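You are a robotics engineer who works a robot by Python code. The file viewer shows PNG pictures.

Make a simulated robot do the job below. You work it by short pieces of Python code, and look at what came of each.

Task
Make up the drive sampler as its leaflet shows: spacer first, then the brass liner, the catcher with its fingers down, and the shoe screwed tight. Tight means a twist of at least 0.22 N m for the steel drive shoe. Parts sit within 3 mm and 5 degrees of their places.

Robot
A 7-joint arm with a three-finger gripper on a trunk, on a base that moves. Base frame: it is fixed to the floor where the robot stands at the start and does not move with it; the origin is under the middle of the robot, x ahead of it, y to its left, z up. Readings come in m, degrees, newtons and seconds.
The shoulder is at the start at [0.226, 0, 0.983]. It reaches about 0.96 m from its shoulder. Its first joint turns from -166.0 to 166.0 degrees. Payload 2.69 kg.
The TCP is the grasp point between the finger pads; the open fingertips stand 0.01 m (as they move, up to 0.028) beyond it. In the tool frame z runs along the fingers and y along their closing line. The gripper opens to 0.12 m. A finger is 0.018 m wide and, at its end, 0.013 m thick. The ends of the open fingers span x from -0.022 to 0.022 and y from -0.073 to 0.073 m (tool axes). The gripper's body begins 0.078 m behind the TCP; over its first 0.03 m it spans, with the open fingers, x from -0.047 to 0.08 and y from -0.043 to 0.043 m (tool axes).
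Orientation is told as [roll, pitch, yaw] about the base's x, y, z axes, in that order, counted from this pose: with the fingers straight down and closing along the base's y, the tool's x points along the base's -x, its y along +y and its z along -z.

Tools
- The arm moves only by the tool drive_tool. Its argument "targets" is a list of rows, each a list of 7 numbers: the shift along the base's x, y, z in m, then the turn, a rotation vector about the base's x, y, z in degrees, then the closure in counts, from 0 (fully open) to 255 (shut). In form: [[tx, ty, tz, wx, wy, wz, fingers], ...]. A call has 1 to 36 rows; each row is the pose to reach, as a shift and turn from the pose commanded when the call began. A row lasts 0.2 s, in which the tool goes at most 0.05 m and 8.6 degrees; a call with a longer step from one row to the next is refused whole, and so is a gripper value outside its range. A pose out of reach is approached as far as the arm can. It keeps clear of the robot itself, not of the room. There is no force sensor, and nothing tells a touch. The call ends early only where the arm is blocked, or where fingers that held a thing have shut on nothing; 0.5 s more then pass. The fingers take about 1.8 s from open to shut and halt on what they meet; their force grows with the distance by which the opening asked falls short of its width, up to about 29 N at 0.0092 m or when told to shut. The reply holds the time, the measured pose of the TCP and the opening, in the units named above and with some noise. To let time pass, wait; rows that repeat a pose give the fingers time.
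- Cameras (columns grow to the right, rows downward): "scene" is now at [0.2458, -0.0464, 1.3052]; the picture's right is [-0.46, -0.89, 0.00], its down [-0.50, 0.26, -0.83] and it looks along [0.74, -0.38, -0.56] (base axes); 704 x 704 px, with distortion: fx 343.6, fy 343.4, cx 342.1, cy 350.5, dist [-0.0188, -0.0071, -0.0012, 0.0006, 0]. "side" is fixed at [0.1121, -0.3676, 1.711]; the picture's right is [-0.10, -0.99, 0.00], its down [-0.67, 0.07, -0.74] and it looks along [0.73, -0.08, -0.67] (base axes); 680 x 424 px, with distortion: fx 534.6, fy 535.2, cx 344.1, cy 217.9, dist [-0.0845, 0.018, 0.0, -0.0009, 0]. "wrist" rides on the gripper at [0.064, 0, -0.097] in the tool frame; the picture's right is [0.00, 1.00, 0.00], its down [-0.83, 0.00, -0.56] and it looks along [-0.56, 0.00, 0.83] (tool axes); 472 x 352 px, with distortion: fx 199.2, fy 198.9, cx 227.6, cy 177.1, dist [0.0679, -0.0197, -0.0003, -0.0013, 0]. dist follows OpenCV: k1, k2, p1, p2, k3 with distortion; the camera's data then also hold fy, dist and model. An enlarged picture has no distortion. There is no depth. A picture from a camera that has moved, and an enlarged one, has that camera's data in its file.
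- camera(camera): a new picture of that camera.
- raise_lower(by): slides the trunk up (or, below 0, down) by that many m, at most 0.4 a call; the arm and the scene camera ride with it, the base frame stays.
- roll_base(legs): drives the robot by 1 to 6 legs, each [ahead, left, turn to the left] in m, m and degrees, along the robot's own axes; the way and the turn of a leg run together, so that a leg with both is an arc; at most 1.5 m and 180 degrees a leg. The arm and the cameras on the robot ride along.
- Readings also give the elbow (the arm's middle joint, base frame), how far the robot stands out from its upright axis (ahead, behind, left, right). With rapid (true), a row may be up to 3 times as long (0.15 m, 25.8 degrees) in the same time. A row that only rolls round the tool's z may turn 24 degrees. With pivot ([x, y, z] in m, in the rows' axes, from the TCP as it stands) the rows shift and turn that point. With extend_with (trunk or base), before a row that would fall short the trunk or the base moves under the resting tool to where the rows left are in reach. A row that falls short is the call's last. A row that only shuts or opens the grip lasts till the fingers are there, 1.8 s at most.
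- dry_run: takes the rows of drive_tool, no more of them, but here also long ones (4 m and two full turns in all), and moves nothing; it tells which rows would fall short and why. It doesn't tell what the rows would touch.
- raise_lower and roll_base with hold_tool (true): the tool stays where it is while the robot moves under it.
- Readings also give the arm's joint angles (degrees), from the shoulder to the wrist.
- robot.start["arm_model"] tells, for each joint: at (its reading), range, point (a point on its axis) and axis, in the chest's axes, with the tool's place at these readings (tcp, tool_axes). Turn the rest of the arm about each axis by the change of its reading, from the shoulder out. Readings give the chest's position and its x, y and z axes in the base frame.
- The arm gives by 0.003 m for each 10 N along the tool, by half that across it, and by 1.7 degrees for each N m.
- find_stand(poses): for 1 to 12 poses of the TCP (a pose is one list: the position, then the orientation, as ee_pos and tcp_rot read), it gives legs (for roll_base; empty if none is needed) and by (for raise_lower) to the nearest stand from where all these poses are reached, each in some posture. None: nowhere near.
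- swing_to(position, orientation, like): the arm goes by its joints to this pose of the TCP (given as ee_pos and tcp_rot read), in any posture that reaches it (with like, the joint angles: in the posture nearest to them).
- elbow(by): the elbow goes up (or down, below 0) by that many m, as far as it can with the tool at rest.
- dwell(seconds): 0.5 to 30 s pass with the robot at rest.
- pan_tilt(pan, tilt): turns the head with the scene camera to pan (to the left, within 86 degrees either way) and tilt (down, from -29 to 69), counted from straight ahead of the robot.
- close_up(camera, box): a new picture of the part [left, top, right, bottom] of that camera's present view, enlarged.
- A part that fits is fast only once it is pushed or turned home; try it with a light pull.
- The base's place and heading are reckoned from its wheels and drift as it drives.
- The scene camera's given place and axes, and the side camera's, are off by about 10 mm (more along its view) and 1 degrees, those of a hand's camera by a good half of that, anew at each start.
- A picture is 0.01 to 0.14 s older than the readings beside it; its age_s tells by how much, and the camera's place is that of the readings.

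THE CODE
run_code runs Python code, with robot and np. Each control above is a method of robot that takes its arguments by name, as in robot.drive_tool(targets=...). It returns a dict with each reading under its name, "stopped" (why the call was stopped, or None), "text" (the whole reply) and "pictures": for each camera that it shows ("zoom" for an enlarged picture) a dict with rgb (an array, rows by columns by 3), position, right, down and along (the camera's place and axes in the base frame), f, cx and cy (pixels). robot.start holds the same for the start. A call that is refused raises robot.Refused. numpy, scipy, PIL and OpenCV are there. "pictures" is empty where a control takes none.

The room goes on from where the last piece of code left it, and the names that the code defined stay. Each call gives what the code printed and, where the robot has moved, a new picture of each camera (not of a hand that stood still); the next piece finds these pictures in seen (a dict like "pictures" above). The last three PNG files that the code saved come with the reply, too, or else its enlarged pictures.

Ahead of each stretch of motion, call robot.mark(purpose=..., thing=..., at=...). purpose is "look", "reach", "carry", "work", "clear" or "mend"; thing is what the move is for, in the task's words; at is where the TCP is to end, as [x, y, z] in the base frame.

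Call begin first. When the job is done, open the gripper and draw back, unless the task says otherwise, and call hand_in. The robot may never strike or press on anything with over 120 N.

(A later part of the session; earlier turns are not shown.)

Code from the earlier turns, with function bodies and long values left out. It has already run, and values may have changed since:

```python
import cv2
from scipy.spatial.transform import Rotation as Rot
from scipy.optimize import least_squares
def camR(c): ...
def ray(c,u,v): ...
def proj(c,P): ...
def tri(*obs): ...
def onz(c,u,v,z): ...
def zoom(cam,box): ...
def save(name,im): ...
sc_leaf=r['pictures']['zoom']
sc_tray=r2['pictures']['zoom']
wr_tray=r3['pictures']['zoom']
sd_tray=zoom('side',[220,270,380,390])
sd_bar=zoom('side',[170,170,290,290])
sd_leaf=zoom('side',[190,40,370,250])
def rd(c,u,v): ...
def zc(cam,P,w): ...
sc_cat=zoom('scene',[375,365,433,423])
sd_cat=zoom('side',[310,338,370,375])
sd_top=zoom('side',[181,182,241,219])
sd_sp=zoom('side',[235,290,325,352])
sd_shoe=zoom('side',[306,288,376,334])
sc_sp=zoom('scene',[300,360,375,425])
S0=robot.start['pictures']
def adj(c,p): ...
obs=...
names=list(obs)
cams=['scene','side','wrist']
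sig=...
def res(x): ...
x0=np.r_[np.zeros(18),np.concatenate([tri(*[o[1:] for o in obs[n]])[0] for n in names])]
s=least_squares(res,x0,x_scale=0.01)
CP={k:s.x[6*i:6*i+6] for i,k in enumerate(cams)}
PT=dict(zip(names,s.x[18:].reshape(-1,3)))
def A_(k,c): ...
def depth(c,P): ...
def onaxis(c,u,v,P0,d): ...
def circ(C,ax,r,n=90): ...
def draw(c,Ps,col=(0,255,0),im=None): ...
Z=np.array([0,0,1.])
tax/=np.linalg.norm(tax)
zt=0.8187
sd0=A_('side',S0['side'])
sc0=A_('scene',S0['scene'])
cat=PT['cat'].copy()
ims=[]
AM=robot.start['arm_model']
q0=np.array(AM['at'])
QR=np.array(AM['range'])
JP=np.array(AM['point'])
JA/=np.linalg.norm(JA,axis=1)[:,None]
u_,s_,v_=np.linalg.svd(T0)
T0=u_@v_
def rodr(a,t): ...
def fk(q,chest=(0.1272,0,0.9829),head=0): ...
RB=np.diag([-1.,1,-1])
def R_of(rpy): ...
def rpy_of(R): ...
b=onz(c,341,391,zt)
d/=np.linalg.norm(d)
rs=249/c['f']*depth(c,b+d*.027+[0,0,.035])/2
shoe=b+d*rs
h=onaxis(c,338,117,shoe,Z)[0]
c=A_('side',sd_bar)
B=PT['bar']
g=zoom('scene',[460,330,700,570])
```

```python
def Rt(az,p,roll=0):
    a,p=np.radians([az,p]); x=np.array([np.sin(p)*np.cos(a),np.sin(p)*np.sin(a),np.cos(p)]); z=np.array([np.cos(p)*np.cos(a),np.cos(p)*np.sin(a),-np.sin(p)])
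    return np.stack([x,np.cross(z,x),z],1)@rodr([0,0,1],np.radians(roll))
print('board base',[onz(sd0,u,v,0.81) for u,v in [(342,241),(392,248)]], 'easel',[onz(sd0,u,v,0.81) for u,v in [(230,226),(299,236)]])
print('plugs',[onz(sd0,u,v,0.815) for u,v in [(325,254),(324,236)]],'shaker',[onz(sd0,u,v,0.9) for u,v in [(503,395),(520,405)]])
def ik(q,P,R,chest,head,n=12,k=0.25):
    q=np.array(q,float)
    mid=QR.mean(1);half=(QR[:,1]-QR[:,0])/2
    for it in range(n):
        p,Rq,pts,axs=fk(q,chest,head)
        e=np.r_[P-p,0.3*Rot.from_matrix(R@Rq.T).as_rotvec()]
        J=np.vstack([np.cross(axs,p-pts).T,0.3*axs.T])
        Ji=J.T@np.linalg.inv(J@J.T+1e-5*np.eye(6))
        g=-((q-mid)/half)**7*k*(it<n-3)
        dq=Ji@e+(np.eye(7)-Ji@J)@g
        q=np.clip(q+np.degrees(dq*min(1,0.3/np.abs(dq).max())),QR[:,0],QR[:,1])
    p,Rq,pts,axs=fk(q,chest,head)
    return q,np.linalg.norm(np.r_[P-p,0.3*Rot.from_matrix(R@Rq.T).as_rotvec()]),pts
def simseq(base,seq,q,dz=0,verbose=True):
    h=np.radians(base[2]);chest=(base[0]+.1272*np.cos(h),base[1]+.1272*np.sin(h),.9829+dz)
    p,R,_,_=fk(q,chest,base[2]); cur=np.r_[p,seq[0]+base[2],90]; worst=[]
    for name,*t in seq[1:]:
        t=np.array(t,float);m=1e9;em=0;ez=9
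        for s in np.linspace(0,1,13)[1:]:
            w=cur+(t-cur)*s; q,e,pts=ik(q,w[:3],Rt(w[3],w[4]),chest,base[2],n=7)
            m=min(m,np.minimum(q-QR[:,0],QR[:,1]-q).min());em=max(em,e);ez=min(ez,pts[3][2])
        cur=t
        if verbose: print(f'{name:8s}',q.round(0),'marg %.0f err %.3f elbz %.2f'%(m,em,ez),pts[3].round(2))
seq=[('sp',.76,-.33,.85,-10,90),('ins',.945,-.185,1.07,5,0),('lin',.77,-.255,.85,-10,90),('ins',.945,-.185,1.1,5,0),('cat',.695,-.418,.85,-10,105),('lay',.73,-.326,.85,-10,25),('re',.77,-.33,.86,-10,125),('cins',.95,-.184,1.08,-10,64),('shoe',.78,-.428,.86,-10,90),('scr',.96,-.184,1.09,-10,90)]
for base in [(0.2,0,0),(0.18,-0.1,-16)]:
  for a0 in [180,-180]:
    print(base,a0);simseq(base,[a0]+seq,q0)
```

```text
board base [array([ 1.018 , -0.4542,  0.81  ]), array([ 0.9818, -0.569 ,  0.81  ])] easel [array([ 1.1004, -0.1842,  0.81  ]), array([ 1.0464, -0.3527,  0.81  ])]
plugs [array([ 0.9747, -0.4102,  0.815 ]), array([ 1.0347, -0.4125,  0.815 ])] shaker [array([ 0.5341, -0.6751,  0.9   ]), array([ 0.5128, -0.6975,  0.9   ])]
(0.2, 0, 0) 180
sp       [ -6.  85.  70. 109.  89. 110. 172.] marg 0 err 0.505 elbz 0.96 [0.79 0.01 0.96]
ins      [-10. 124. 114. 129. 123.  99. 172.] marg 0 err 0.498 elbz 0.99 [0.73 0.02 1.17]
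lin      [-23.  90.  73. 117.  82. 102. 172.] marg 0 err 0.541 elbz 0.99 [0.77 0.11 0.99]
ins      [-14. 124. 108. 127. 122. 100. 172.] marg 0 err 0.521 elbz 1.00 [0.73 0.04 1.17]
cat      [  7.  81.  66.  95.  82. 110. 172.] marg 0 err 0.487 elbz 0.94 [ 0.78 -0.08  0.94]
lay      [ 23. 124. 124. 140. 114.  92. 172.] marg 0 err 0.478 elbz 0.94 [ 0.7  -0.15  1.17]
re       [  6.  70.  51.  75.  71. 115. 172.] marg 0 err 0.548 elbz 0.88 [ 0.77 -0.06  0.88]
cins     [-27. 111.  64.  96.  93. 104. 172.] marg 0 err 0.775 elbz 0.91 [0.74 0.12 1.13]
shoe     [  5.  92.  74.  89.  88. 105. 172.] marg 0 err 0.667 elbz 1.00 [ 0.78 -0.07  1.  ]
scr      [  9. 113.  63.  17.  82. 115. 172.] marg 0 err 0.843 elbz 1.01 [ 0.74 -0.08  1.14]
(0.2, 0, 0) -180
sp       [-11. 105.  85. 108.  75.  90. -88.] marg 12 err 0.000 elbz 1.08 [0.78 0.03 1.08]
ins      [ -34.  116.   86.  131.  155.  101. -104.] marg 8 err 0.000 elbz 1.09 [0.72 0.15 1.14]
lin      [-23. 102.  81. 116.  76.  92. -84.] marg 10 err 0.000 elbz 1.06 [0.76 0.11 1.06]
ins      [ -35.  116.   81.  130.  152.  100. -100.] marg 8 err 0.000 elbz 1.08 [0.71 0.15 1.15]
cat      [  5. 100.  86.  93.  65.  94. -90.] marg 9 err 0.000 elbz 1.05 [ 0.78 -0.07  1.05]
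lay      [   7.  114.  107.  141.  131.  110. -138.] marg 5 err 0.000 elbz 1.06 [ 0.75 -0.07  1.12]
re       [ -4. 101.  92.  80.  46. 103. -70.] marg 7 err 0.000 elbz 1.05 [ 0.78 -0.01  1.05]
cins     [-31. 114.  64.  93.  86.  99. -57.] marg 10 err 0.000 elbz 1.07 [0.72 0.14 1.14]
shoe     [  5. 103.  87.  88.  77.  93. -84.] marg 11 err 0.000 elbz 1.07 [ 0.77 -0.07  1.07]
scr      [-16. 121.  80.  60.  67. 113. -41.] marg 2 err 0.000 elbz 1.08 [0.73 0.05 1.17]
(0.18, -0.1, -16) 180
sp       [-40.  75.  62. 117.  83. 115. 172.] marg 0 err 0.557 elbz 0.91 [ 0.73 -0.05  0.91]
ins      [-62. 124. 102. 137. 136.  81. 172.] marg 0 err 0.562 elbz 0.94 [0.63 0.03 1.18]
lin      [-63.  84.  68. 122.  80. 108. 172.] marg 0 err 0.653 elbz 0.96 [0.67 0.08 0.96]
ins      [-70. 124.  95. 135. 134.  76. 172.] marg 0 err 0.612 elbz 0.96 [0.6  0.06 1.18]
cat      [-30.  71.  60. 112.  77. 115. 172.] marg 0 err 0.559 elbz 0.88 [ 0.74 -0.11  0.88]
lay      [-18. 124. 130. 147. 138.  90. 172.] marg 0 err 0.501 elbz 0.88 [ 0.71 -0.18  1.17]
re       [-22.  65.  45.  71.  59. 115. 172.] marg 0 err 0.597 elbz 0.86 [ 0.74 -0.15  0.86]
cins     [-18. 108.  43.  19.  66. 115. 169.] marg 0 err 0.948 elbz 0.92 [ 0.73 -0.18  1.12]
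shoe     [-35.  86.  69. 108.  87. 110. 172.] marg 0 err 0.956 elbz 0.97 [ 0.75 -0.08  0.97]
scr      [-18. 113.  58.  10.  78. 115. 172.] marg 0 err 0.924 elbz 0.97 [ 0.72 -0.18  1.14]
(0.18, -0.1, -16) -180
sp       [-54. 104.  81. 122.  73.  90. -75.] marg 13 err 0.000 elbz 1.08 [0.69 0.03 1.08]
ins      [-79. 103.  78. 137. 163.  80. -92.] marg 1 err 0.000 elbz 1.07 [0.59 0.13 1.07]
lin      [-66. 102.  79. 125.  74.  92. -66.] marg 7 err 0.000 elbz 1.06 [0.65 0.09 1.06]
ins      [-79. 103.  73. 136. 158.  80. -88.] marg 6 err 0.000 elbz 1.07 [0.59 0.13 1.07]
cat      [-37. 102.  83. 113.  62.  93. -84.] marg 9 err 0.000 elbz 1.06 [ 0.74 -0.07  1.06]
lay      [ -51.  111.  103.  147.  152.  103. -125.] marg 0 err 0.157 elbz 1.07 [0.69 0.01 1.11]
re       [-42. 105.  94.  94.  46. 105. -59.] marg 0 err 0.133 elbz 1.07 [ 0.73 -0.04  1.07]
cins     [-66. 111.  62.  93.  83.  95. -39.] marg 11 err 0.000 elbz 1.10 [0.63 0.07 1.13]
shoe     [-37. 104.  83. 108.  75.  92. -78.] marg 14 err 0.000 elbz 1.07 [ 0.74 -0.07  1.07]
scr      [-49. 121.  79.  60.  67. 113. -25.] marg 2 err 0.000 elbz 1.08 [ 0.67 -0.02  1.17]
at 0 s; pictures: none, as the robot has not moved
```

```python
for base in [(0.13,0,0),(0.17,0,0),(0.2,0,0),(0.2,0.06,0),(0.15,-0.06,0)]:
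    print(base);simseq(base,[-180]+seq,q0,dz=0.05)
print(robot.find_stand(poses=[list(t[1:4])+list(rpy_of(Rt(t[4],t[5]))) for t in seq])['text'])
```

```text
(0.13, 0, 0)
sp       [-10. 101.  92.  99.  80.  87. -78.] marg 13 err 0.000 elbz 1.10 [0.71 0.03 1.1 ]
ins      [ -30.  115.   98.  122.  162.   92. -109.] marg 2 err 0.000 elbz 1.11 [0.66 0.14 1.18]
lin      [-22.  98.  88. 106.  82.  90. -75.] marg 9 err 0.000 elbz 1.08 [0.7  0.1  1.08]
ins      [ -32.  114.   93.  121.  160.   91. -105.] marg 4 err 0.000 elbz 1.10 [0.66 0.14 1.18]
cat      [  6.  96.  90.  83.  69.  94. -79.] marg 11 err 0.000 elbz 1.07 [ 0.71 -0.07  1.07]
lay      [   0.  108.  114.  135.  145.  102. -131.] marg 12 err 0.000 elbz 1.09 [ 0.7  -0.03  1.13]
re       [  2.  98.  99.  63.  50. 106. -57.] marg 9 err 0.000 elbz 1.07 [ 0.71 -0.05  1.07]
cins     [-27. 110.  72.  85.  92.  93. -50.] marg 12 err 0.000 elbz 1.10 [0.67 0.12 1.17]
shoe     [  6.  99.  91.  78.  81.  90. -74.] marg 15 err 0.000 elbz 1.09 [ 0.71 -0.07  1.09]
scr      [ -7. 116.  89.  44.  72. 110. -30.] marg 5 err 0.000 elbz 1.10 [0.68 0.01 1.19]
(0.17, 0, 0)
sp       [-11. 101.  91. 105.  80.  86. -84.] marg 13 err 0.000 elbz 1.10 [0.75 0.03 1.1 ]
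ins      [ -31.  116.   96.  128.  160.   98. -111.] marg 4 err 0.000 elbz 1.12 [0.7  0.14 1.19]
lin      [-23.  98.  87. 113.  82.  89. -81.] marg 10 err 0.000 elbz 1.08 [0.74 0.11 1.08]
ins      [ -32.  115.   91.  128.  158.   97. -106.] marg 6 err 0.000 elbz 1.11 [0.69 0.15 1.19]
cat      [  5.  96.  89.  90.  69.  92. -85.] marg 10 err 0.000 elbz 1.07 [ 0.75 -0.07  1.07]
lay      [   6.  110.  115.  138.  141.  107. -138.] marg 8 err 0.000 elbz 1.09 [ 0.74 -0.07  1.14]
re       [ -2.  97.  96.  74.  50. 102. -64.] marg 10 err 0.000 elbz 1.07 [ 0.76 -0.02  1.07]
cins     [-30. 110.  70.  93.  90.  94. -56.] marg 13 err 0.000 elbz 1.10 [0.7  0.14 1.17]
shoe     [  5.  99.  91.  85.  81.  90. -80.] marg 15 err 0.000 elbz 1.09 [ 0.75 -0.07  1.09]
scr      [-15. 117.  83.  59.  69. 109. -39.] marg 6 err 0.000 elbz 1.10 [0.71 0.05 1.2 ]
(0.2, 0, 0)
sp       [-11. 101.  90. 110.  79.  86. -89.] marg 13 err 0.000 elbz 1.10 [0.78 0.03 1.1 ]
ins      [ -31.  117.   95.  133.  158.  102. -112.] marg 6 err 0.000 elbz 1.12 [0.72 0.13 1.19]
lin      [-23.  98.  87. 118.  81.  89. -85.] marg 9 err 0.000 elbz 1.09 [0.77 0.11 1.09]
ins      [ -33.  116.   89.  132.  156.  101. -107.] marg 8 err 0.000 elbz 1.11 [0.72 0.14 1.19]
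cat      [  5.  96.  89.  94.  69.  91. -90.] marg 9 err 0.000 elbz 1.07 [ 0.78 -0.07  1.07]
lay      [  11.  111.  116.  140.  136.  110. -143.] marg 5 err 0.000 elbz 1.09 [ 0.76 -0.1   1.15]
re       [ -4.  97.  95.  81.  50. 100. -69.] marg 8 err 0.000 elbz 1.07 [ 0.79 -0.01  1.07]
cins     [-33. 110.  68.  99.  89.  95. -60.] marg 13 err 0.000 elbz 1.10 [0.73 0.15 1.17]
shoe     [  5. 100.  90.  90.  80.  90. -85.] marg 15 err 0.000 elbz 1.09 [ 0.78 -0.07  1.09]
scr      [-20. 117.  80.  68.  68. 108. -45.] marg 7 err 0.000 elbz 1.10 [0.74 0.07 1.2 ]
(0.2, 0.06, 0)
sp       [ -1. 101.  92. 100.  79.  87. -89.] marg 13 err 0.000 elbz 1.10 [0.78 0.03 1.1 ]
ins      [ -19.  118.   99.  126.  155.  105. -113.] marg 6 err 0.000 elbz 1.12 [0.74 0.13 1.2 ]
lin      [-13.  98.  88. 110.  82.  89. -87.] marg 8 err 0.000 elbz 1.08 [0.78 0.11 1.08]
ins      [ -21.  118.   93.  125.  153.  104. -109.] marg 6 err 0.000 elbz 1.11 [0.74 0.14 1.2 ]
cat      [ 15.  95.  89.  82.  70.  92. -87.] marg 8 err 0.000 elbz 1.07 [ 0.76 -0.07  1.07]
lay      [  18.  110.  116.  130.  134.  108. -140.] marg 7 err 0.000 elbz 1.08 [ 0.74 -0.08  1.14]
re       [  6.  95.  95.  70.  51. 102. -68.] marg 13 err 0.000 elbz 1.06 [ 0.78 -0.01  1.06]
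cins     [-23. 111.  70.  94.  91.  96. -63.] marg 12 err 0.000 elbz 1.09 [0.74 0.16 1.17]
shoe     [ 15.  99.  92.  78.  81.  90. -83.] marg 14 err 0.000 elbz 1.09 [ 0.76 -0.07  1.09]
scr      [-10. 117.  83.  61.  69. 109. -47.] marg 6 err 0.000 elbz 1.10 [0.75 0.08 1.2 ]
(0.15, -0.06, 0)
sp       [-20. 101.  90. 110.  80.  86. -79.] marg 13 err 0.000 elbz 1.10 [0.72 0.03 1.1 ]
ins      [ -42.  113.   94.  130.  164.   90. -108.] marg 0 err 0.003 elbz 1.11 [0.65 0.14 1.17]
lin      [-32.  98.  87. 116.  81.  89. -74.] marg 7 err 0.000 elbz 1.09 [0.7  0.1  1.09]
ins      [ -43.  112.   89.  130.  162.   90. -103.] marg 2 err 0.000 elbz 1.10 [0.64 0.14 1.17]
cat      [ -4.  97.  89.  97.  69.  92. -83.] marg 12 err 0.000 elbz 1.07 [ 0.74 -0.07  1.07]
lay      [  -6.  109.  116.  145.  148.  106. -135.] marg 2 err 0.000 elbz 1.09 [ 0.72 -0.05  1.13]
re       [-10.  99.  98.  78.  50. 103. -60.] marg 3 err 0.000 elbz 1.08 [ 0.73 -0.03  1.08]
cins     [-37. 109.  69.  93.  89.  92. -49.] marg 13 err 0.000 elbz 1.11 [0.66 0.12 1.16]
shoe     [ -4. 100.  90.  92.  80.  89. -78.] marg 16 err 0.000 elbz 1.09 [ 0.73 -0.07  1.09]
scr      [-20. 117.  84.  58.  70. 109. -32.] marg 6 err 0.000 elbz 1.10 [0.69 0.02 1.2 ]
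solution.py:74: UserWarning: Gimbal lock detected. Setting third angle to zero since it is not possible to uniquely determine all angles.
legs: [[0.225, 0.0, 0.0]]
by: 0.0
at 0 s; pictures: scene, wrist, side
```

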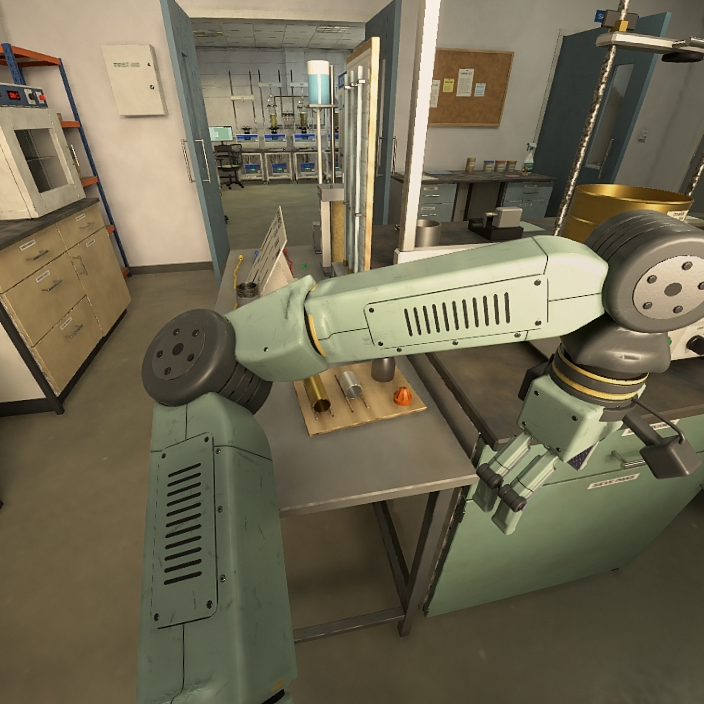

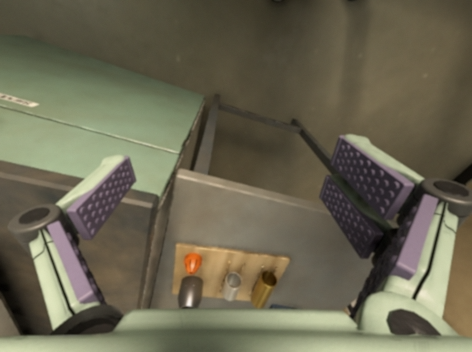

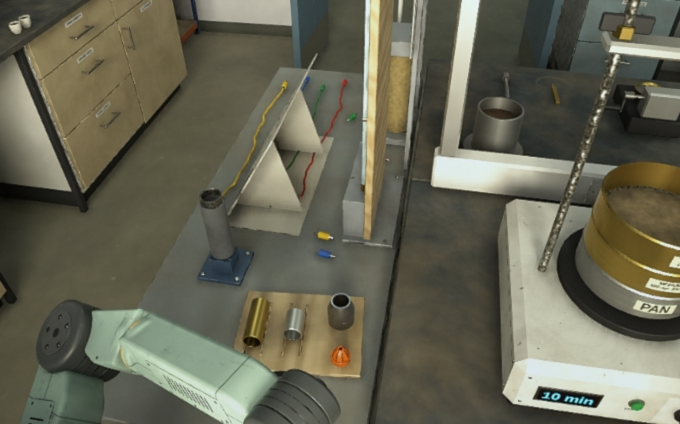

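```python
import warnings; warnings.filterwarnings('ignore')
robot.mark(purpose='reach',thing='spacer',at=[0.548,-0.347,1.05])
r=robot.raise_lower(by=0.05); print(r['text'])
r=robot.roll_base(legs=[[0.19,0,0]]); print(r['text'])
last=r
```

```text
time_s: 1.2
ee_pos: [0.3575, -0.3456, 1.0491]
tcp_rot: [0.0, 0.0, 0.0]
grip_width: 0.12
joint angles: [6.4, 108.4, 60.7, 115.0, 59.8, 106.7, 49.3]
elbow: [0.5582, -0.0665, 1.1656]
trunk travel left (down, up): [-0.61, 0.003]
robot x, y, heading: [-0.0001, -0.0006, -0.0]
stands out: [0.631, 0.306, 0.306, 0.427]
chest position: [0.1266, -0.0015, 1.0348]
chest axes: [[1.0, 0.0, -0.0001], [0.0, 1.0, 0.0], [0.0001, 0.0, 1.0]]
head pan, tilt: [-27.3, 34.0]
time_s: 3.0
ee_pos: [0.543, -0.3461, 1.0486]
tcp_rot: [0.0, 0.0, -0.2]
grip_width: 0.12
joint angles: [6.4, 108.4, 60.7, 115.0, 59.7, 106.7, 49.3]
elbow: [0.7423, -0.0696, 1.1644]
trunk travel left (down, up): [-0.612, 0.001]
robot x, y, heading: [0.1839, 0.0035, -0.2]
stands out: [0.631, 0.306, 0.306, 0.427]
chest position: [0.3113, 0.0014, 1.0346]
chest axes: [[1.0, -0.0024, -0.0003], [0.0024, 1.0, 0.0], [0.0003, 0.0, 1.0]]
head pan, tilt: [-27.3, 34.0]
at 3 s; pictures: scene, wrist, side
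```

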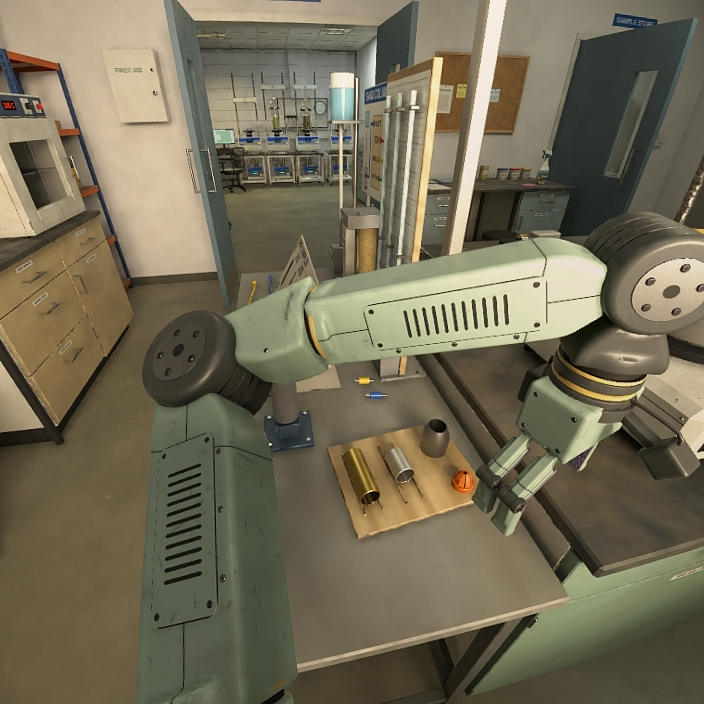

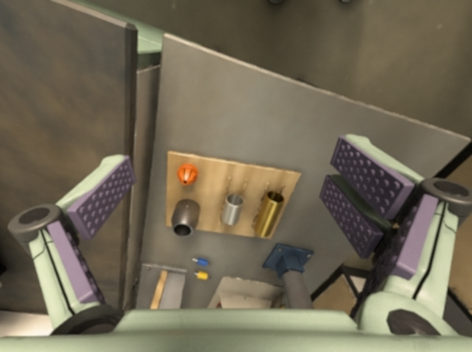

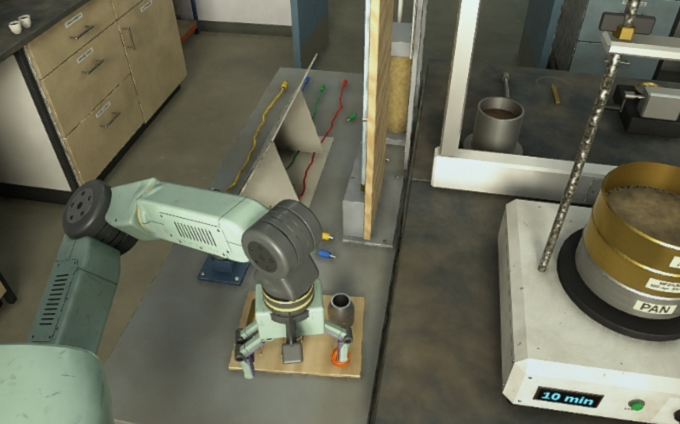

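```python
rs_=[robot.camera(camera='wrist') for i in range(4)]
print(rs_[0]['text'], rs_[0].keys())
for r in rs_: print(r['pictures']['wrist']['position'],r['pictures']['wrist']['along'])
w1=zoom('wrist',[160,140,310,250]); w1b=zoom('wrist',[180,215,325,315]); s1=zoom('scene',[322,400,482,560]); s1b=zoom('scene',[255,360,395,480])
save('a.png',cv2.resize(w1['rgb'],None,fx=2,fy=2,interpolation=cv2.INTER_CUBIC));save('b.png',cv2.resize(w1b['rgb'],None,fx=2,fy=2,interpolation=cv2.INTER_CUBIC));save('c.png',np.hstack([s1['rgb'],s1b['rgb']]))
```

```text
taken dict_keys(['stopped', 'text', 'taken', 'pictures'])
[ 0.4783 -0.345   1.1467] [ 0.5541  0.0001 -0.8324]
[ 0.4783 -0.345   1.1467] [ 0.5541  0.0001 -0.8324]
[ 0.4783 -0.345   1.1467] [ 0.5541  0.0001 -0.8324]
[ 0.4783 -0.345   1.1467] [ 0.5541  0.0001 -0.8324]
at 3 s; pictures: a.png, b.png, c.png
```

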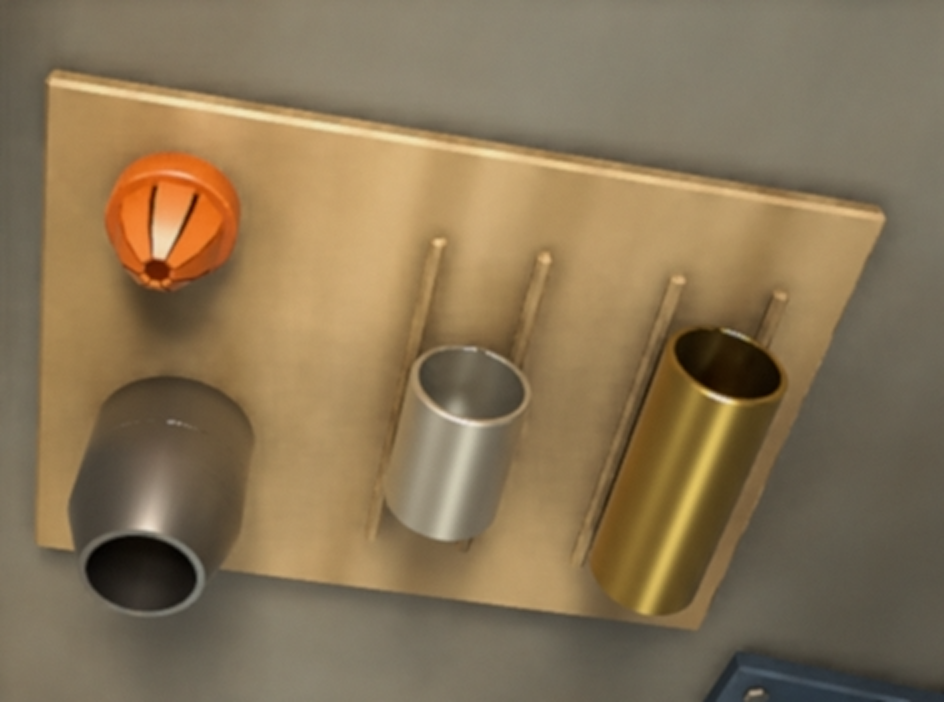

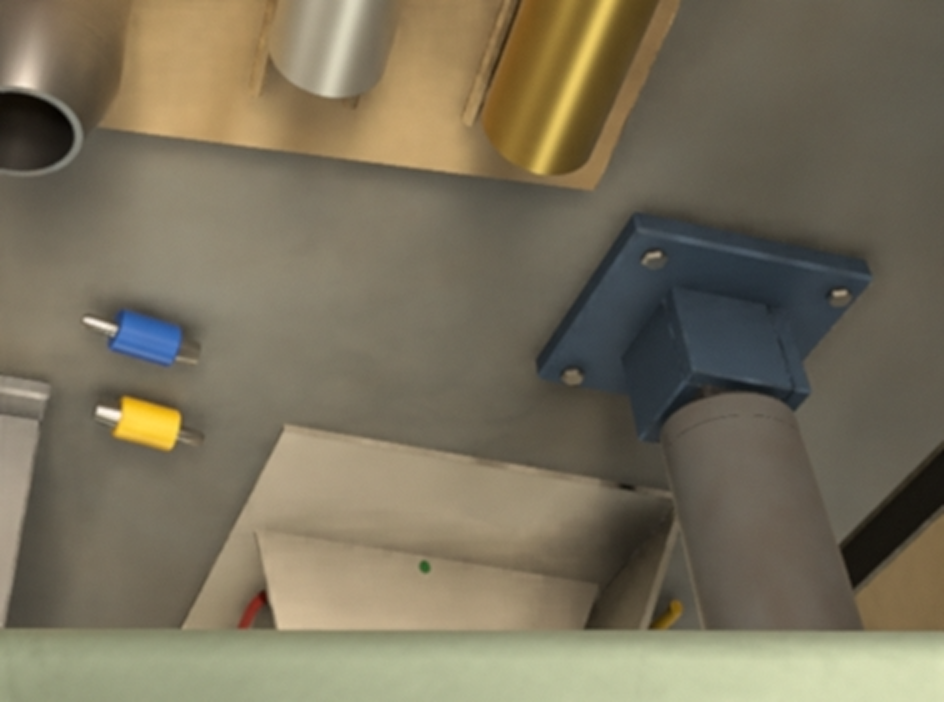

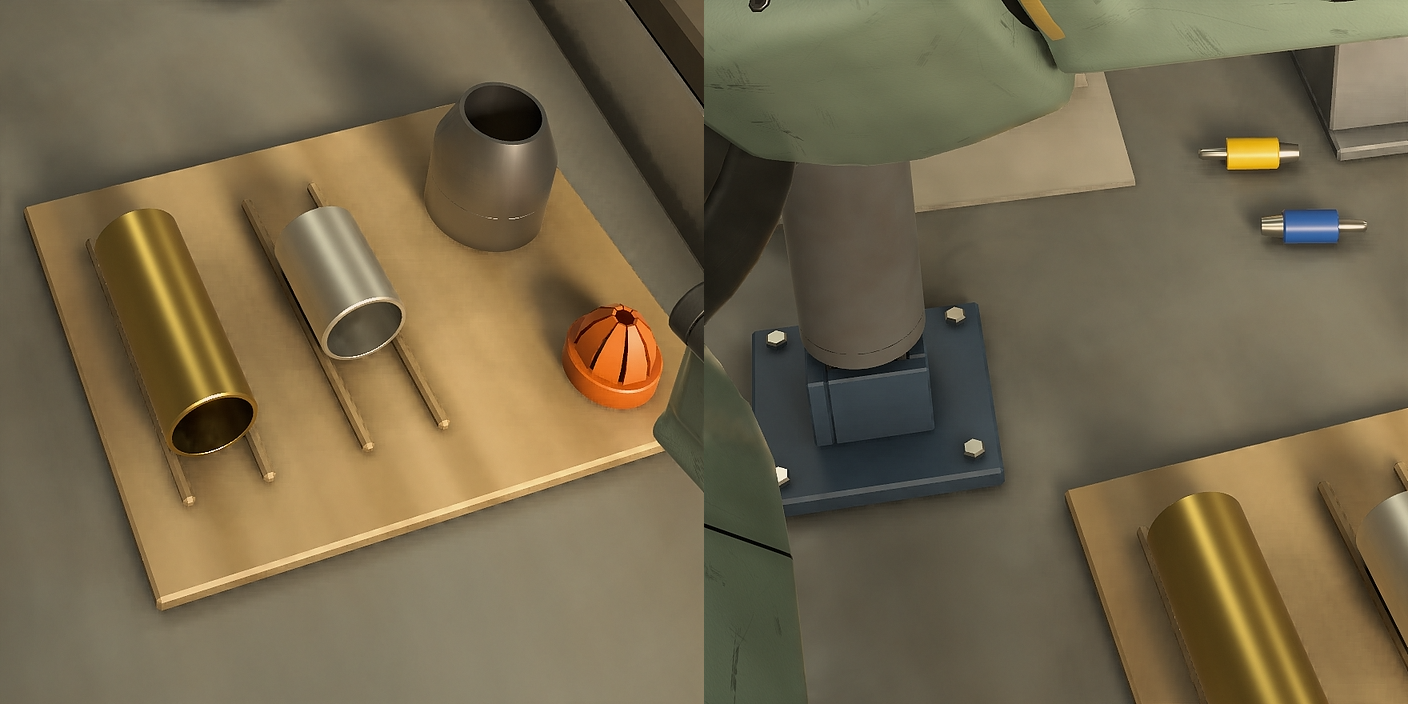

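```python
from scipy.interpolate import CubicSpline, BSpline
CMD={'p':np.array(last['ee_pos'],float),'R':R_of(last['tcp_rot']),'g':0.0}
LOG=[]
def cnt(w): return float(np.clip(255*(1-w/0.12),0,255))
def torows(poses):
    return [list(map(float,np.r_[p-CMD['p'],np.degrees(Rot.from_matrix(R@CMD['R'].T).as_rotvec()),round(g)])) for p,R,g in poses]
def plan(fn,v=0.04,w=8.0,ramp=0.25,nmin=3):
    # fn(u)->(p,R,g), u in 0..1; even pace with eased ends
    us=np.linspace(0,1,401);S=[fn(u) for u in us]
    c=np.r_[0,np.cumsum([max(np.linalg.norm(b[0]-a[0])/v,np.degrees(Rot.from_matrix(b[1]@a[1].T).magnitude())/w,1e-9) for a,b in zip(S,S[1:])])]
    n=max(nmin,int(np.ceil(c[-1]+min(3,c[-1]*0.6)))); ra=min(0.5,max(1e-3,1-c[-1]/n))
    t=np.arange(1,n+1)/n; vm=1/(1-ra)
    s=np.where(t<ra,vm*t*t/(2*ra),np.where(t>1-ra,1-vm*(1-t)**2/(2*ra),vm*(t-ra/2)))
    return [fn(u) for u in np.interp(s*c[-1],c,us)]
def bez(W):
    # W: control rows [x,y,z,az,pitch,roll,g]; quadratic B-spline through the ends
    W=np.array(W,float);k=min(2,len(W)-1);n=len(W)
    sp=BSpline(np.r_[[0]*k,np.linspace(0,1,n-k+1),[1]*k],W,k)
    def fn(u):
        w=sp(u);return w[:3],Rt(w[3],w[4],w[5]),w[6]
    return fn
def run(poses,show=True):
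    global last
    r=robot.drive_tool(targets=torows(poses)); last=r
    CMD['p'],CMD['R'],CMD['g']=np.array(poses[-1][0]),poses[-1][1],poses[-1][2]
    dp=np.array(r['ee_pos'])-CMD['p'];dr=np.degrees(Rot.from_matrix(R_of(r['tcp_rot'])@CMD['R'].T).as_rotvec())
    LOG.append((dict(CMD),{k:v for k,v in r.items() if k!='pictures'}))
    if show: print('n',len(poses),'stopped',r['stopped'],'pos',r['ee_pos'],'err mm',(dp*1000).round(1),'deg',dr.round(2),'w',r['grip_width'],'q',r['joint angles'],'elb',r['elbow'],'chest',r['chest position'])
    if r['stopped'] or np.linalg.norm(dp)>0.005: print(r['text'])
    return r
Wc=np.r_[CMD['p'],-180.2,90,0,0]
def mk(*W,**k): return plan(bez([Wc]+list(W)),**k)
def go(*W,**k):
    global Wc
    r=run(mk(*W,**k)); Wc=np.array(W[-1],float); return r
def dry(*W,**k):
    P=mk(*W,**k);print(len(P),robot.dry_run(targets=torows(P))['text'])
W=[[0.72,-0.338,1.03,-60,90,0,cnt(.08)],[0.775,-0.334,0.925,-10,90,0,cnt(.066)]]
dry(*W)
robot.mark(purpose='reach',thing='spacer',at=[0.776,-0.334,0.85])
go(*W)
```

```text
25 every row is in reach
n 25 stopped None pos [0.7737, -0.3326, 0.9271] err mm [-1.3  1.4  2.1] deg [-0.1   0.02 -0.1 ] w 0.0672 q [-10.7, 107.3, 85.3, 101.8, 71.9, 90.8, -82.1] elb [0.7567, 0.0271, 1.1432] chest [0.3117, 0.0014, 1.0345]
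at 8 s; pictures: scene, wrist, side
```

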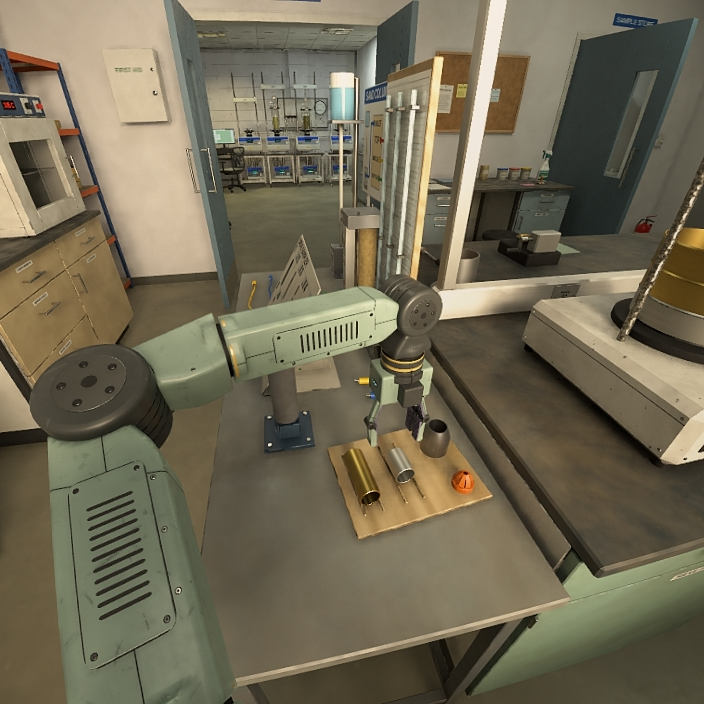

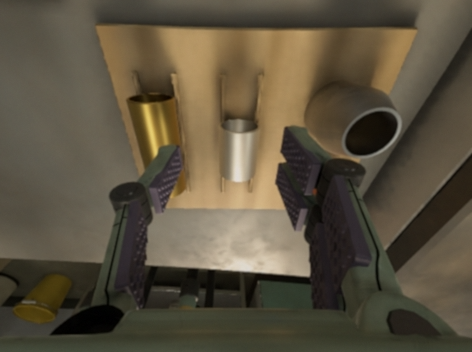

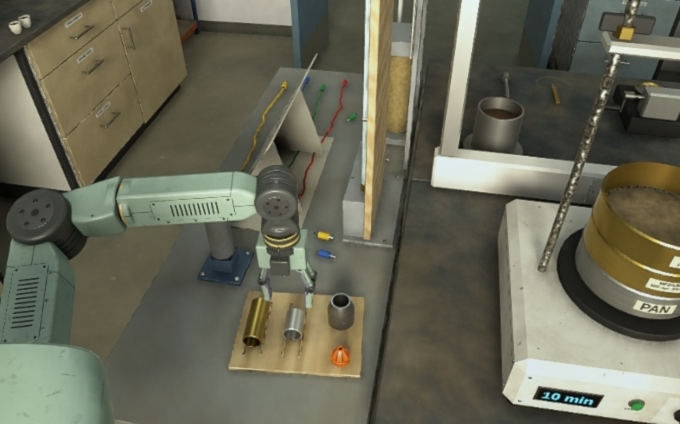

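```python
def up(im,k=2): return cv2.resize(im,None,fx=k,fy=k,interpolation=cv2.INTER_CUBIC)
def gam(im,g=0.7): return (255*(im/255.)**g).astype(np.uint8)
w2full=seen['wrist']; L2=last
w2=zoom('wrist',[120,60,300,200]); s2=zoom('scene',[340,350,460,470]); d2=zoom('side',[225,235,345,345])
save('a.png',up(w2['rgb'],3));save('b.png',up(gam(s2['rgb'])));save('c.png',up(gam(w2full['rgb']),3))
print({a:b for a,b in w2full.items() if a!='rgb'})
```

```text
{'position': array([ 0.8387, -0.3427,  1.0236]), 'right': array([-0.17  , -0.9855,  0.0023]), 'down': array([-0.8181,  0.1424,  0.557 ]), 'along': array([-0.5493,  0.0928, -0.8305]), 'f': 199.2, 'cx': 227.6, 'cy': 177.1, 'fy': 198.9, 'dist': array([ 0.0679, -0.0197, -0.0003, -0.0013,  0.    ]), 'model': 'radial', 'age_s': 0.131}
at 8 s; pictures: a.png, b.png, c.png
```

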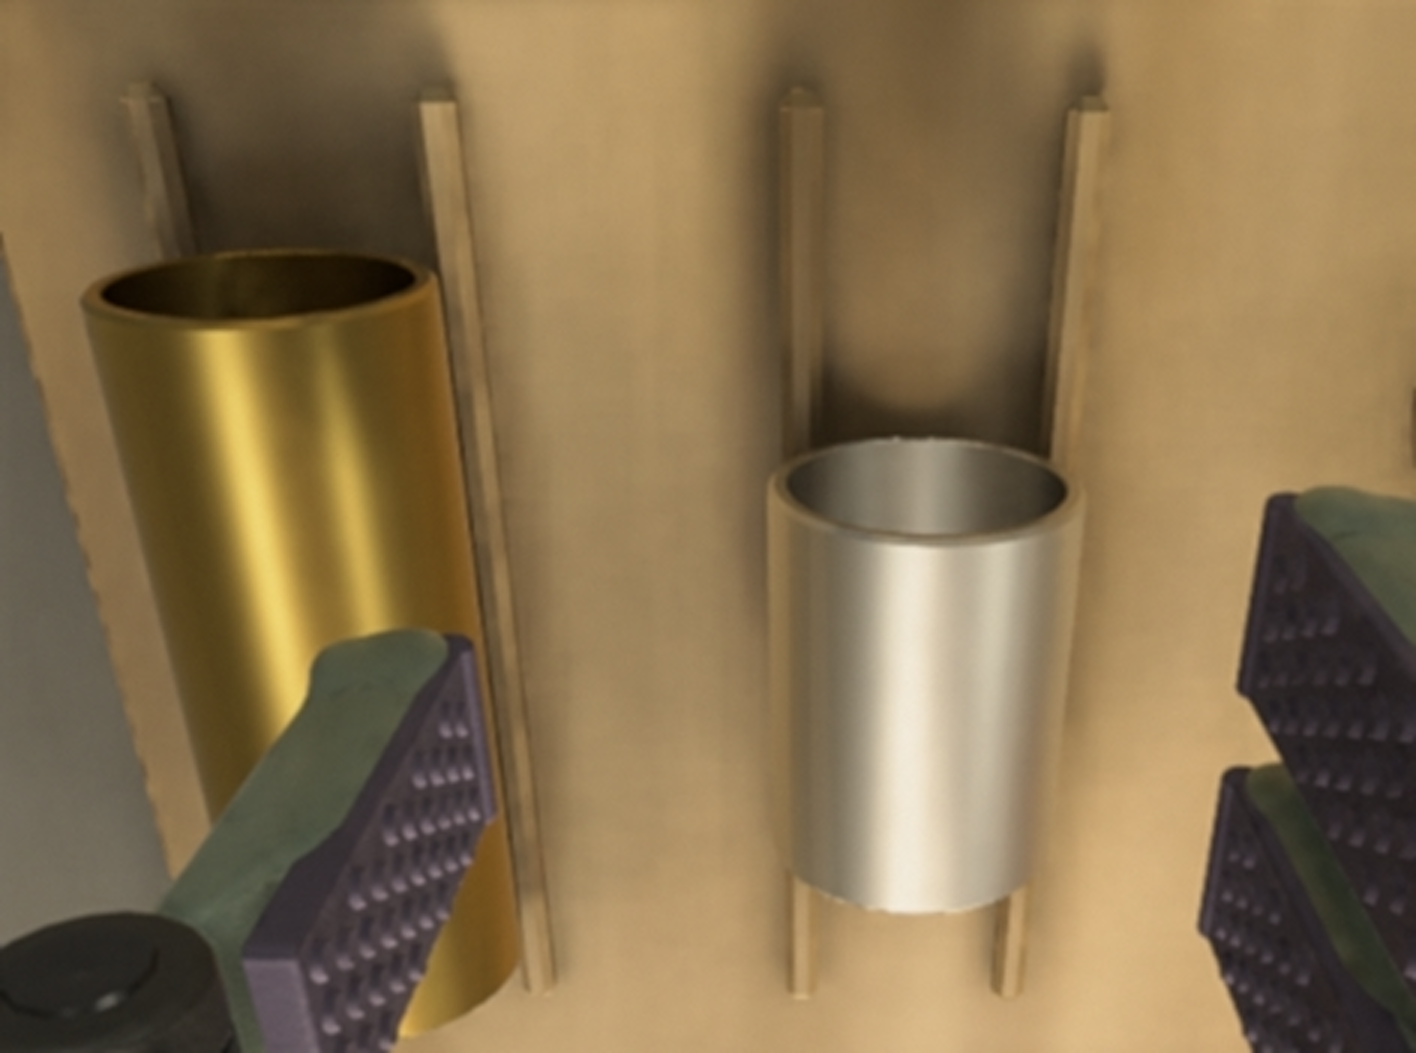

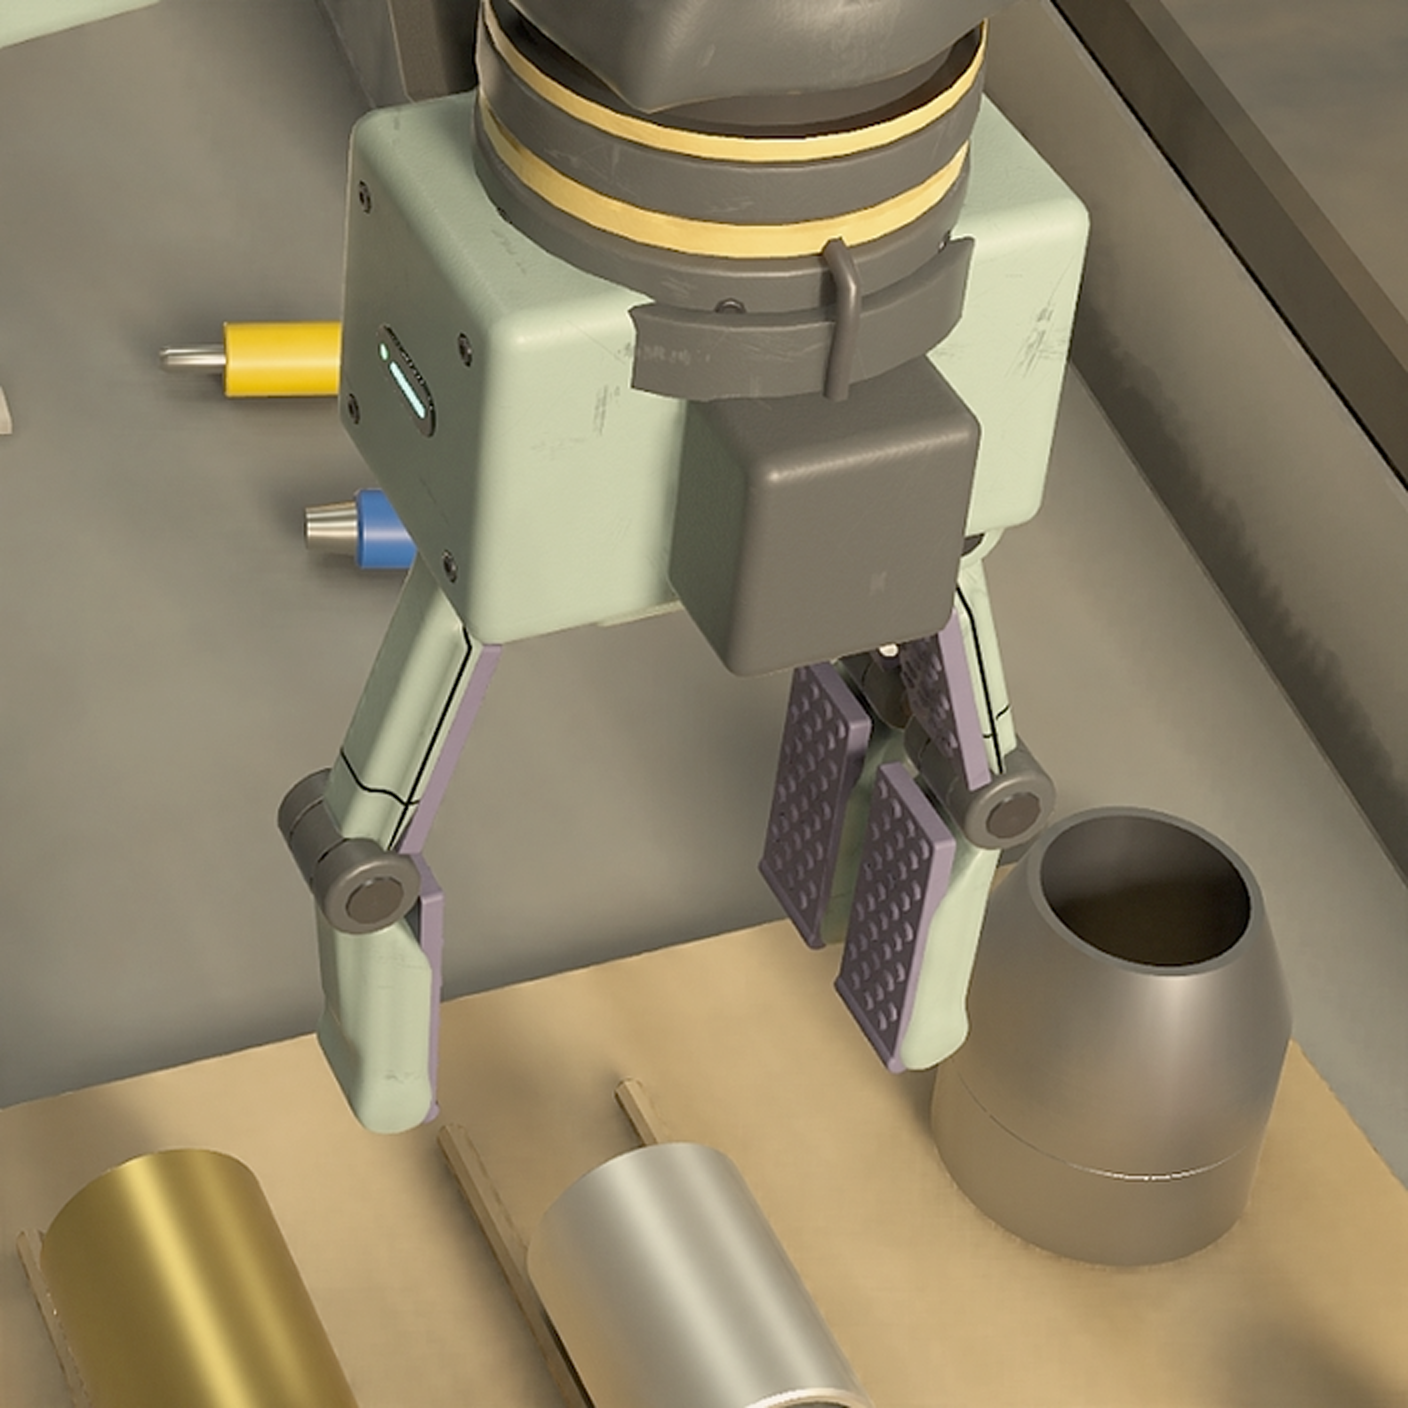

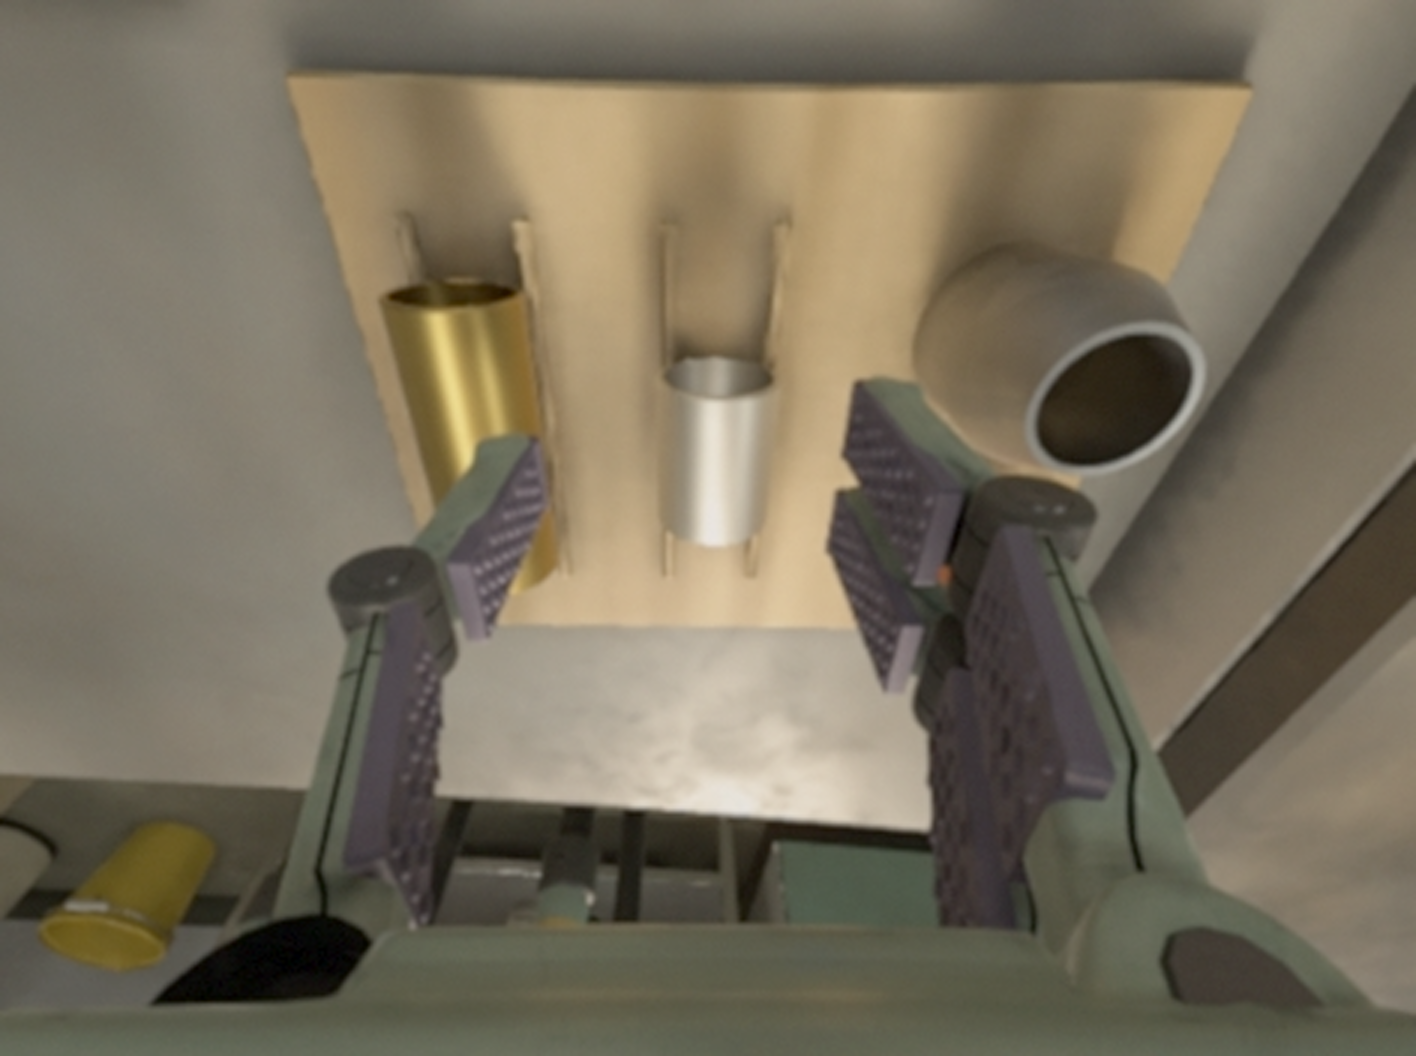

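```python
OB=[]  # (name, cam, station, c,u,v,sigma)
for n in obs:
    for k,c,u,v in obs[n]: OB.append((n,k,0,c,u,v,1.5))
def add(k,st,c,K,sg=1.0,**pts):
    for n,(u,v) in pts.items(): OB.append((n,k,st,c,(u+.5)/K-.5,(v+.5)/K-.5,sg))
add('wrist',1,w1,2,r4n=(438,244),r3n=(544,259),r2n=(678,281),r1n=(780,297),r4f=(373,536),r2f=(579,562),cat=(157,271),spn=(470,386),lin=(728,365),sht=(142,573),tFL=(697,629),tFR=(38,545))
add('wrist',1,w1b,2,bNR=(653,260),bNL=(840,297),bFR=(572,377),dot=(425,567),blu=(147,338),ypl=(148,424))
add('scene',1,s1,1,1.3,r1n=(189,499),r2n=(269,476),r3n=(368,446),r4n=(444,424),r3f=(247,203),r4f=(312,187),cat=(624,317),spn=(363,328),lin=(213,425),sht=(503,113),tFL=(26,208))
add('scene',1,s1b,1,1.3,bNR=(269,446),bFR=(251,313),blu=(607,226),ypl=(548,154))
add('side',0,sd_bar,1,1.3,bNL=(244,363),bNR=(364,380),bFR=(404,290),dot=(484,128))
add('side',0,sd_shoe,1,2,sht=(338,117),tFR=(557,85)); add('side',0,sd_sp,1,2,tFL=(129,6))
add('wrist',2,w2,3,r2f=(437,104),r3f=(801,108),r4f=(1088,113),r2n=(539,987),r3n=(802,990),r4n=(1008,989))
add('wrist',2,w2full,3,.8,tFL=(289,76),tFR=(1251,88),sht=(1113,398))
# tool-fixed points: (cam, station, c,u,v, x,y, zname, sigma)
TB=[]
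def addt(k,st,c,K,zn,lst,sg=1.2):
    for x,y,u,v in lst: TB.append((k,st,c,(u+.5)/K-.5,(v+.5)/K-.5,x,y,zn,sg))
hw=.0336
addt('wrist',2,w2,3,'z67',[(.009,-hw,471,641),(-.009,-hw,495,817),(.022,hw,1268,498),(.004,hw,1240,690),(-.004,hw,1226,772),(-.022,hw,1201,932)])
addt('scene',2,s2,2,'z67',[(.022,hw,760,868),(.004,hw,812,947),(-.004,hw,836,989),(-.022,hw,893,1072),(-.009,-hw,437,1117)],2)
ST={2:(np.array(L2['ee_pos']),R_of(L2['tcp_rot']))}
def moved(c,d,piv):
    R=Rot.from_rotvec(d[3:]).as_matrix();c=dict(c);c['position']=piv+R@(c['position']-piv)+d[:3]
    for a in('right','down','along'):c[a]=R@c[a]
    return c
def BA(verbose=True):
    global CP,PT,SD,ZT
    from collections import Counter
    cn=Counter(o[0] for o in OB); names=[n for n in cn if cn[n]>1]
    sts=sorted({(o[1],o[2]) for o in OB if o[1]!='side'}|{('wrist',t[1]) for t in TB}|{(t[0],t[1]) for t in TB if t[0]!='side'}); zn=sorted({t[7] for t in TB})
    def unpack(x):
        cp={k:x[6*i:6*i+6] for i,k in enumerate(cams)};odo=x[18:21];i=21
        sd=dict(zip(sts,x[i:i+6*len(sts)].reshape(-1,6)));i+=6*len(sts)
        zz=dict(zip(zn,x[i:i+len(zn)]));i+=len(zn)
        return cp,odo,sd,zz,dict(zip(names,x[i:].reshape(-1,3)))
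    def res(x,lab=False):
        cp,odo,sd,zz,P=unpack(x);r=[];cache={};labs=[]
        def cam(k,st,c):
            if id(c) not in cache:
                d=adj(c,cp[k])
                if k!='side':
                    d=moved(d,sd[k,st],ST[st][0] if (k=='wrist' and st in ST) else d['position'])
                    if st==0: d=moved(d,np.r_[odo[:2],0,0,0,odo[2]],np.zeros(3))
                cache[id(c)]=d
            return cache[id(c)]
        for n,k,st,c,u,v,sg in OB:
            if n in P: r+=list((proj(cam(k,st,c),P[n])[0]-[u,v])/sg);labs.append((n,k,st))
        for k,st,c,u,v,x_,y_,z_,sg in TB:
            d=sd['wrist',st];Q=ST[st][0]+d[:3]+Rot.from_rotvec(d[3:]).as_matrix()@ST[st][1]@[x_,y_,zz[z_]]
            r+=list((proj(cam(k,st,c),Q)[0]-[u,v])/sg);labs.append(((x_,y_),k,st))
        if lab: return [(l,np.round(e,1)) for l,e in zip(labs,np.reshape(r,(-1,2))) if np.abs(e).max()>2]
        for k in cams: r+=list(cp[k]/sig[k])
        r+=list(odo/[.004,.004,.005])
        for s in sts: r+=list(sd[s]/np.r_[[.0007]*3,[.0015]*3])
        zs=np.array([P[n][2] for n in names if n[0]=='r' and n[1].isdigit()]); r+=list((zs-zs.mean())/0.0003)
        r+=[(P['tFL'][2]-P['tFR'][2])/.0004]
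        return np.array(r)
    x0=np.r_[np.concatenate([CP[k] for k in cams]),np.zeros(3+6*len(sts)),[.024]*len(zn),np.concatenate([PT[n] if n in PT else tri(*[(A_(o[1],o[3]),o[4],o[5]) for o in OB if o[0]==n])[0] for n in names])]
    s=least_squares(res,x0,x_scale=0.01,max_nfev=8)
    CP,odo,SD,ZT,PT=unpack(s.x)
    if verbose:
        print(s.cost,odo,ZT);[print(k,np.r_[v[:3]*1000,np.degrees(v[3:])].round(2)) for k,v in list(CP.items())+list(SD.items())];print(res(s.x,True))
import time;t=time.time();BA();print(time.time()-t)
for n in PT: print(n,PT[n])
```

```text
22.0199281484159 [-0.0024  0.0017 -0.0038] {'z67': np.float64(0.026605720131024847)}
scene [  5.37 -15.4   10.23   0.31   0.12   0.25]
side [-0.44  7.18 13.67  0.02  0.12  0.43]
wrist [-0.69  0.24  2.09  0.47 -0.14  0.11]
('scene', 0) [-0.06  0.13  0.14  0.03 -0.02 -0.03]
('scene', 1) [ 0.14 -0.22  0.02 -0.03  0.02  0.02]
('scene', 2) [ 0.02 -0.05 -0.02 -0.   -0.    0.  ]
('wrist', 0) [-0.02 -0.07  0.11 -0.03 -0.01  0.01]
('wrist', 1) [-0.14 -0.05 -0.01 -0.    0.   -0.02]
('wrist', 2) [ 0.07  0.25 -0.13 -0.02 -0.04  0.02]
[]
2.6496083736419678
r1n [ 0.7072 -0.238   0.8295]
r2n [ 0.7009 -0.2699  0.8296]
r3n [ 0.6932 -0.3109  0.8296]
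r4n [ 0.6873 -0.3431  0.8295]
r3f [ 0.8164 -0.3338  0.8294]
r2f [ 0.824  -0.2932  0.8294]
r4f [ 0.8104 -0.3659  0.8294]
cat [ 0.6768 -0.4203  0.86  ]
spn [ 0.729  -0.3332  0.8453]
lin [ 0.7204 -0.2558  0.8461]
bar [ 0.944  -0.194   1.0273]
A [ 1.4279 -0.4409  1.082 ]
yel [ 1.7389 -0.3455  0.8319]
red [ 1.7298 -0.547   0.8316]
grn [ 1.5154 -0.5461  0.8291]
tfl [ 1.8876 -0.3328  0.824 ]
tnr [ 0.4744 -0.4319  0.8116]
sht [ 0.7681 -0.4312  0.885 ]
tFL [ 0.864  -0.2449  0.8258]
tFR [ 0.8189 -0.4859  0.8258]
bNR [ 0.8987 -0.2192  0.8305]
bNL [ 0.9215 -0.1443  0.83  ]
bFR [ 0.9724 -0.2419  0.8309]
dot [ 1.1297 -0.2942  0.8275]
blu [ 0.9514 -0.4135  0.8274]
ypl [ 1.0116 -0.4171  0.827 ]
at 8 s; pictures: none, as the robot has not moved
```

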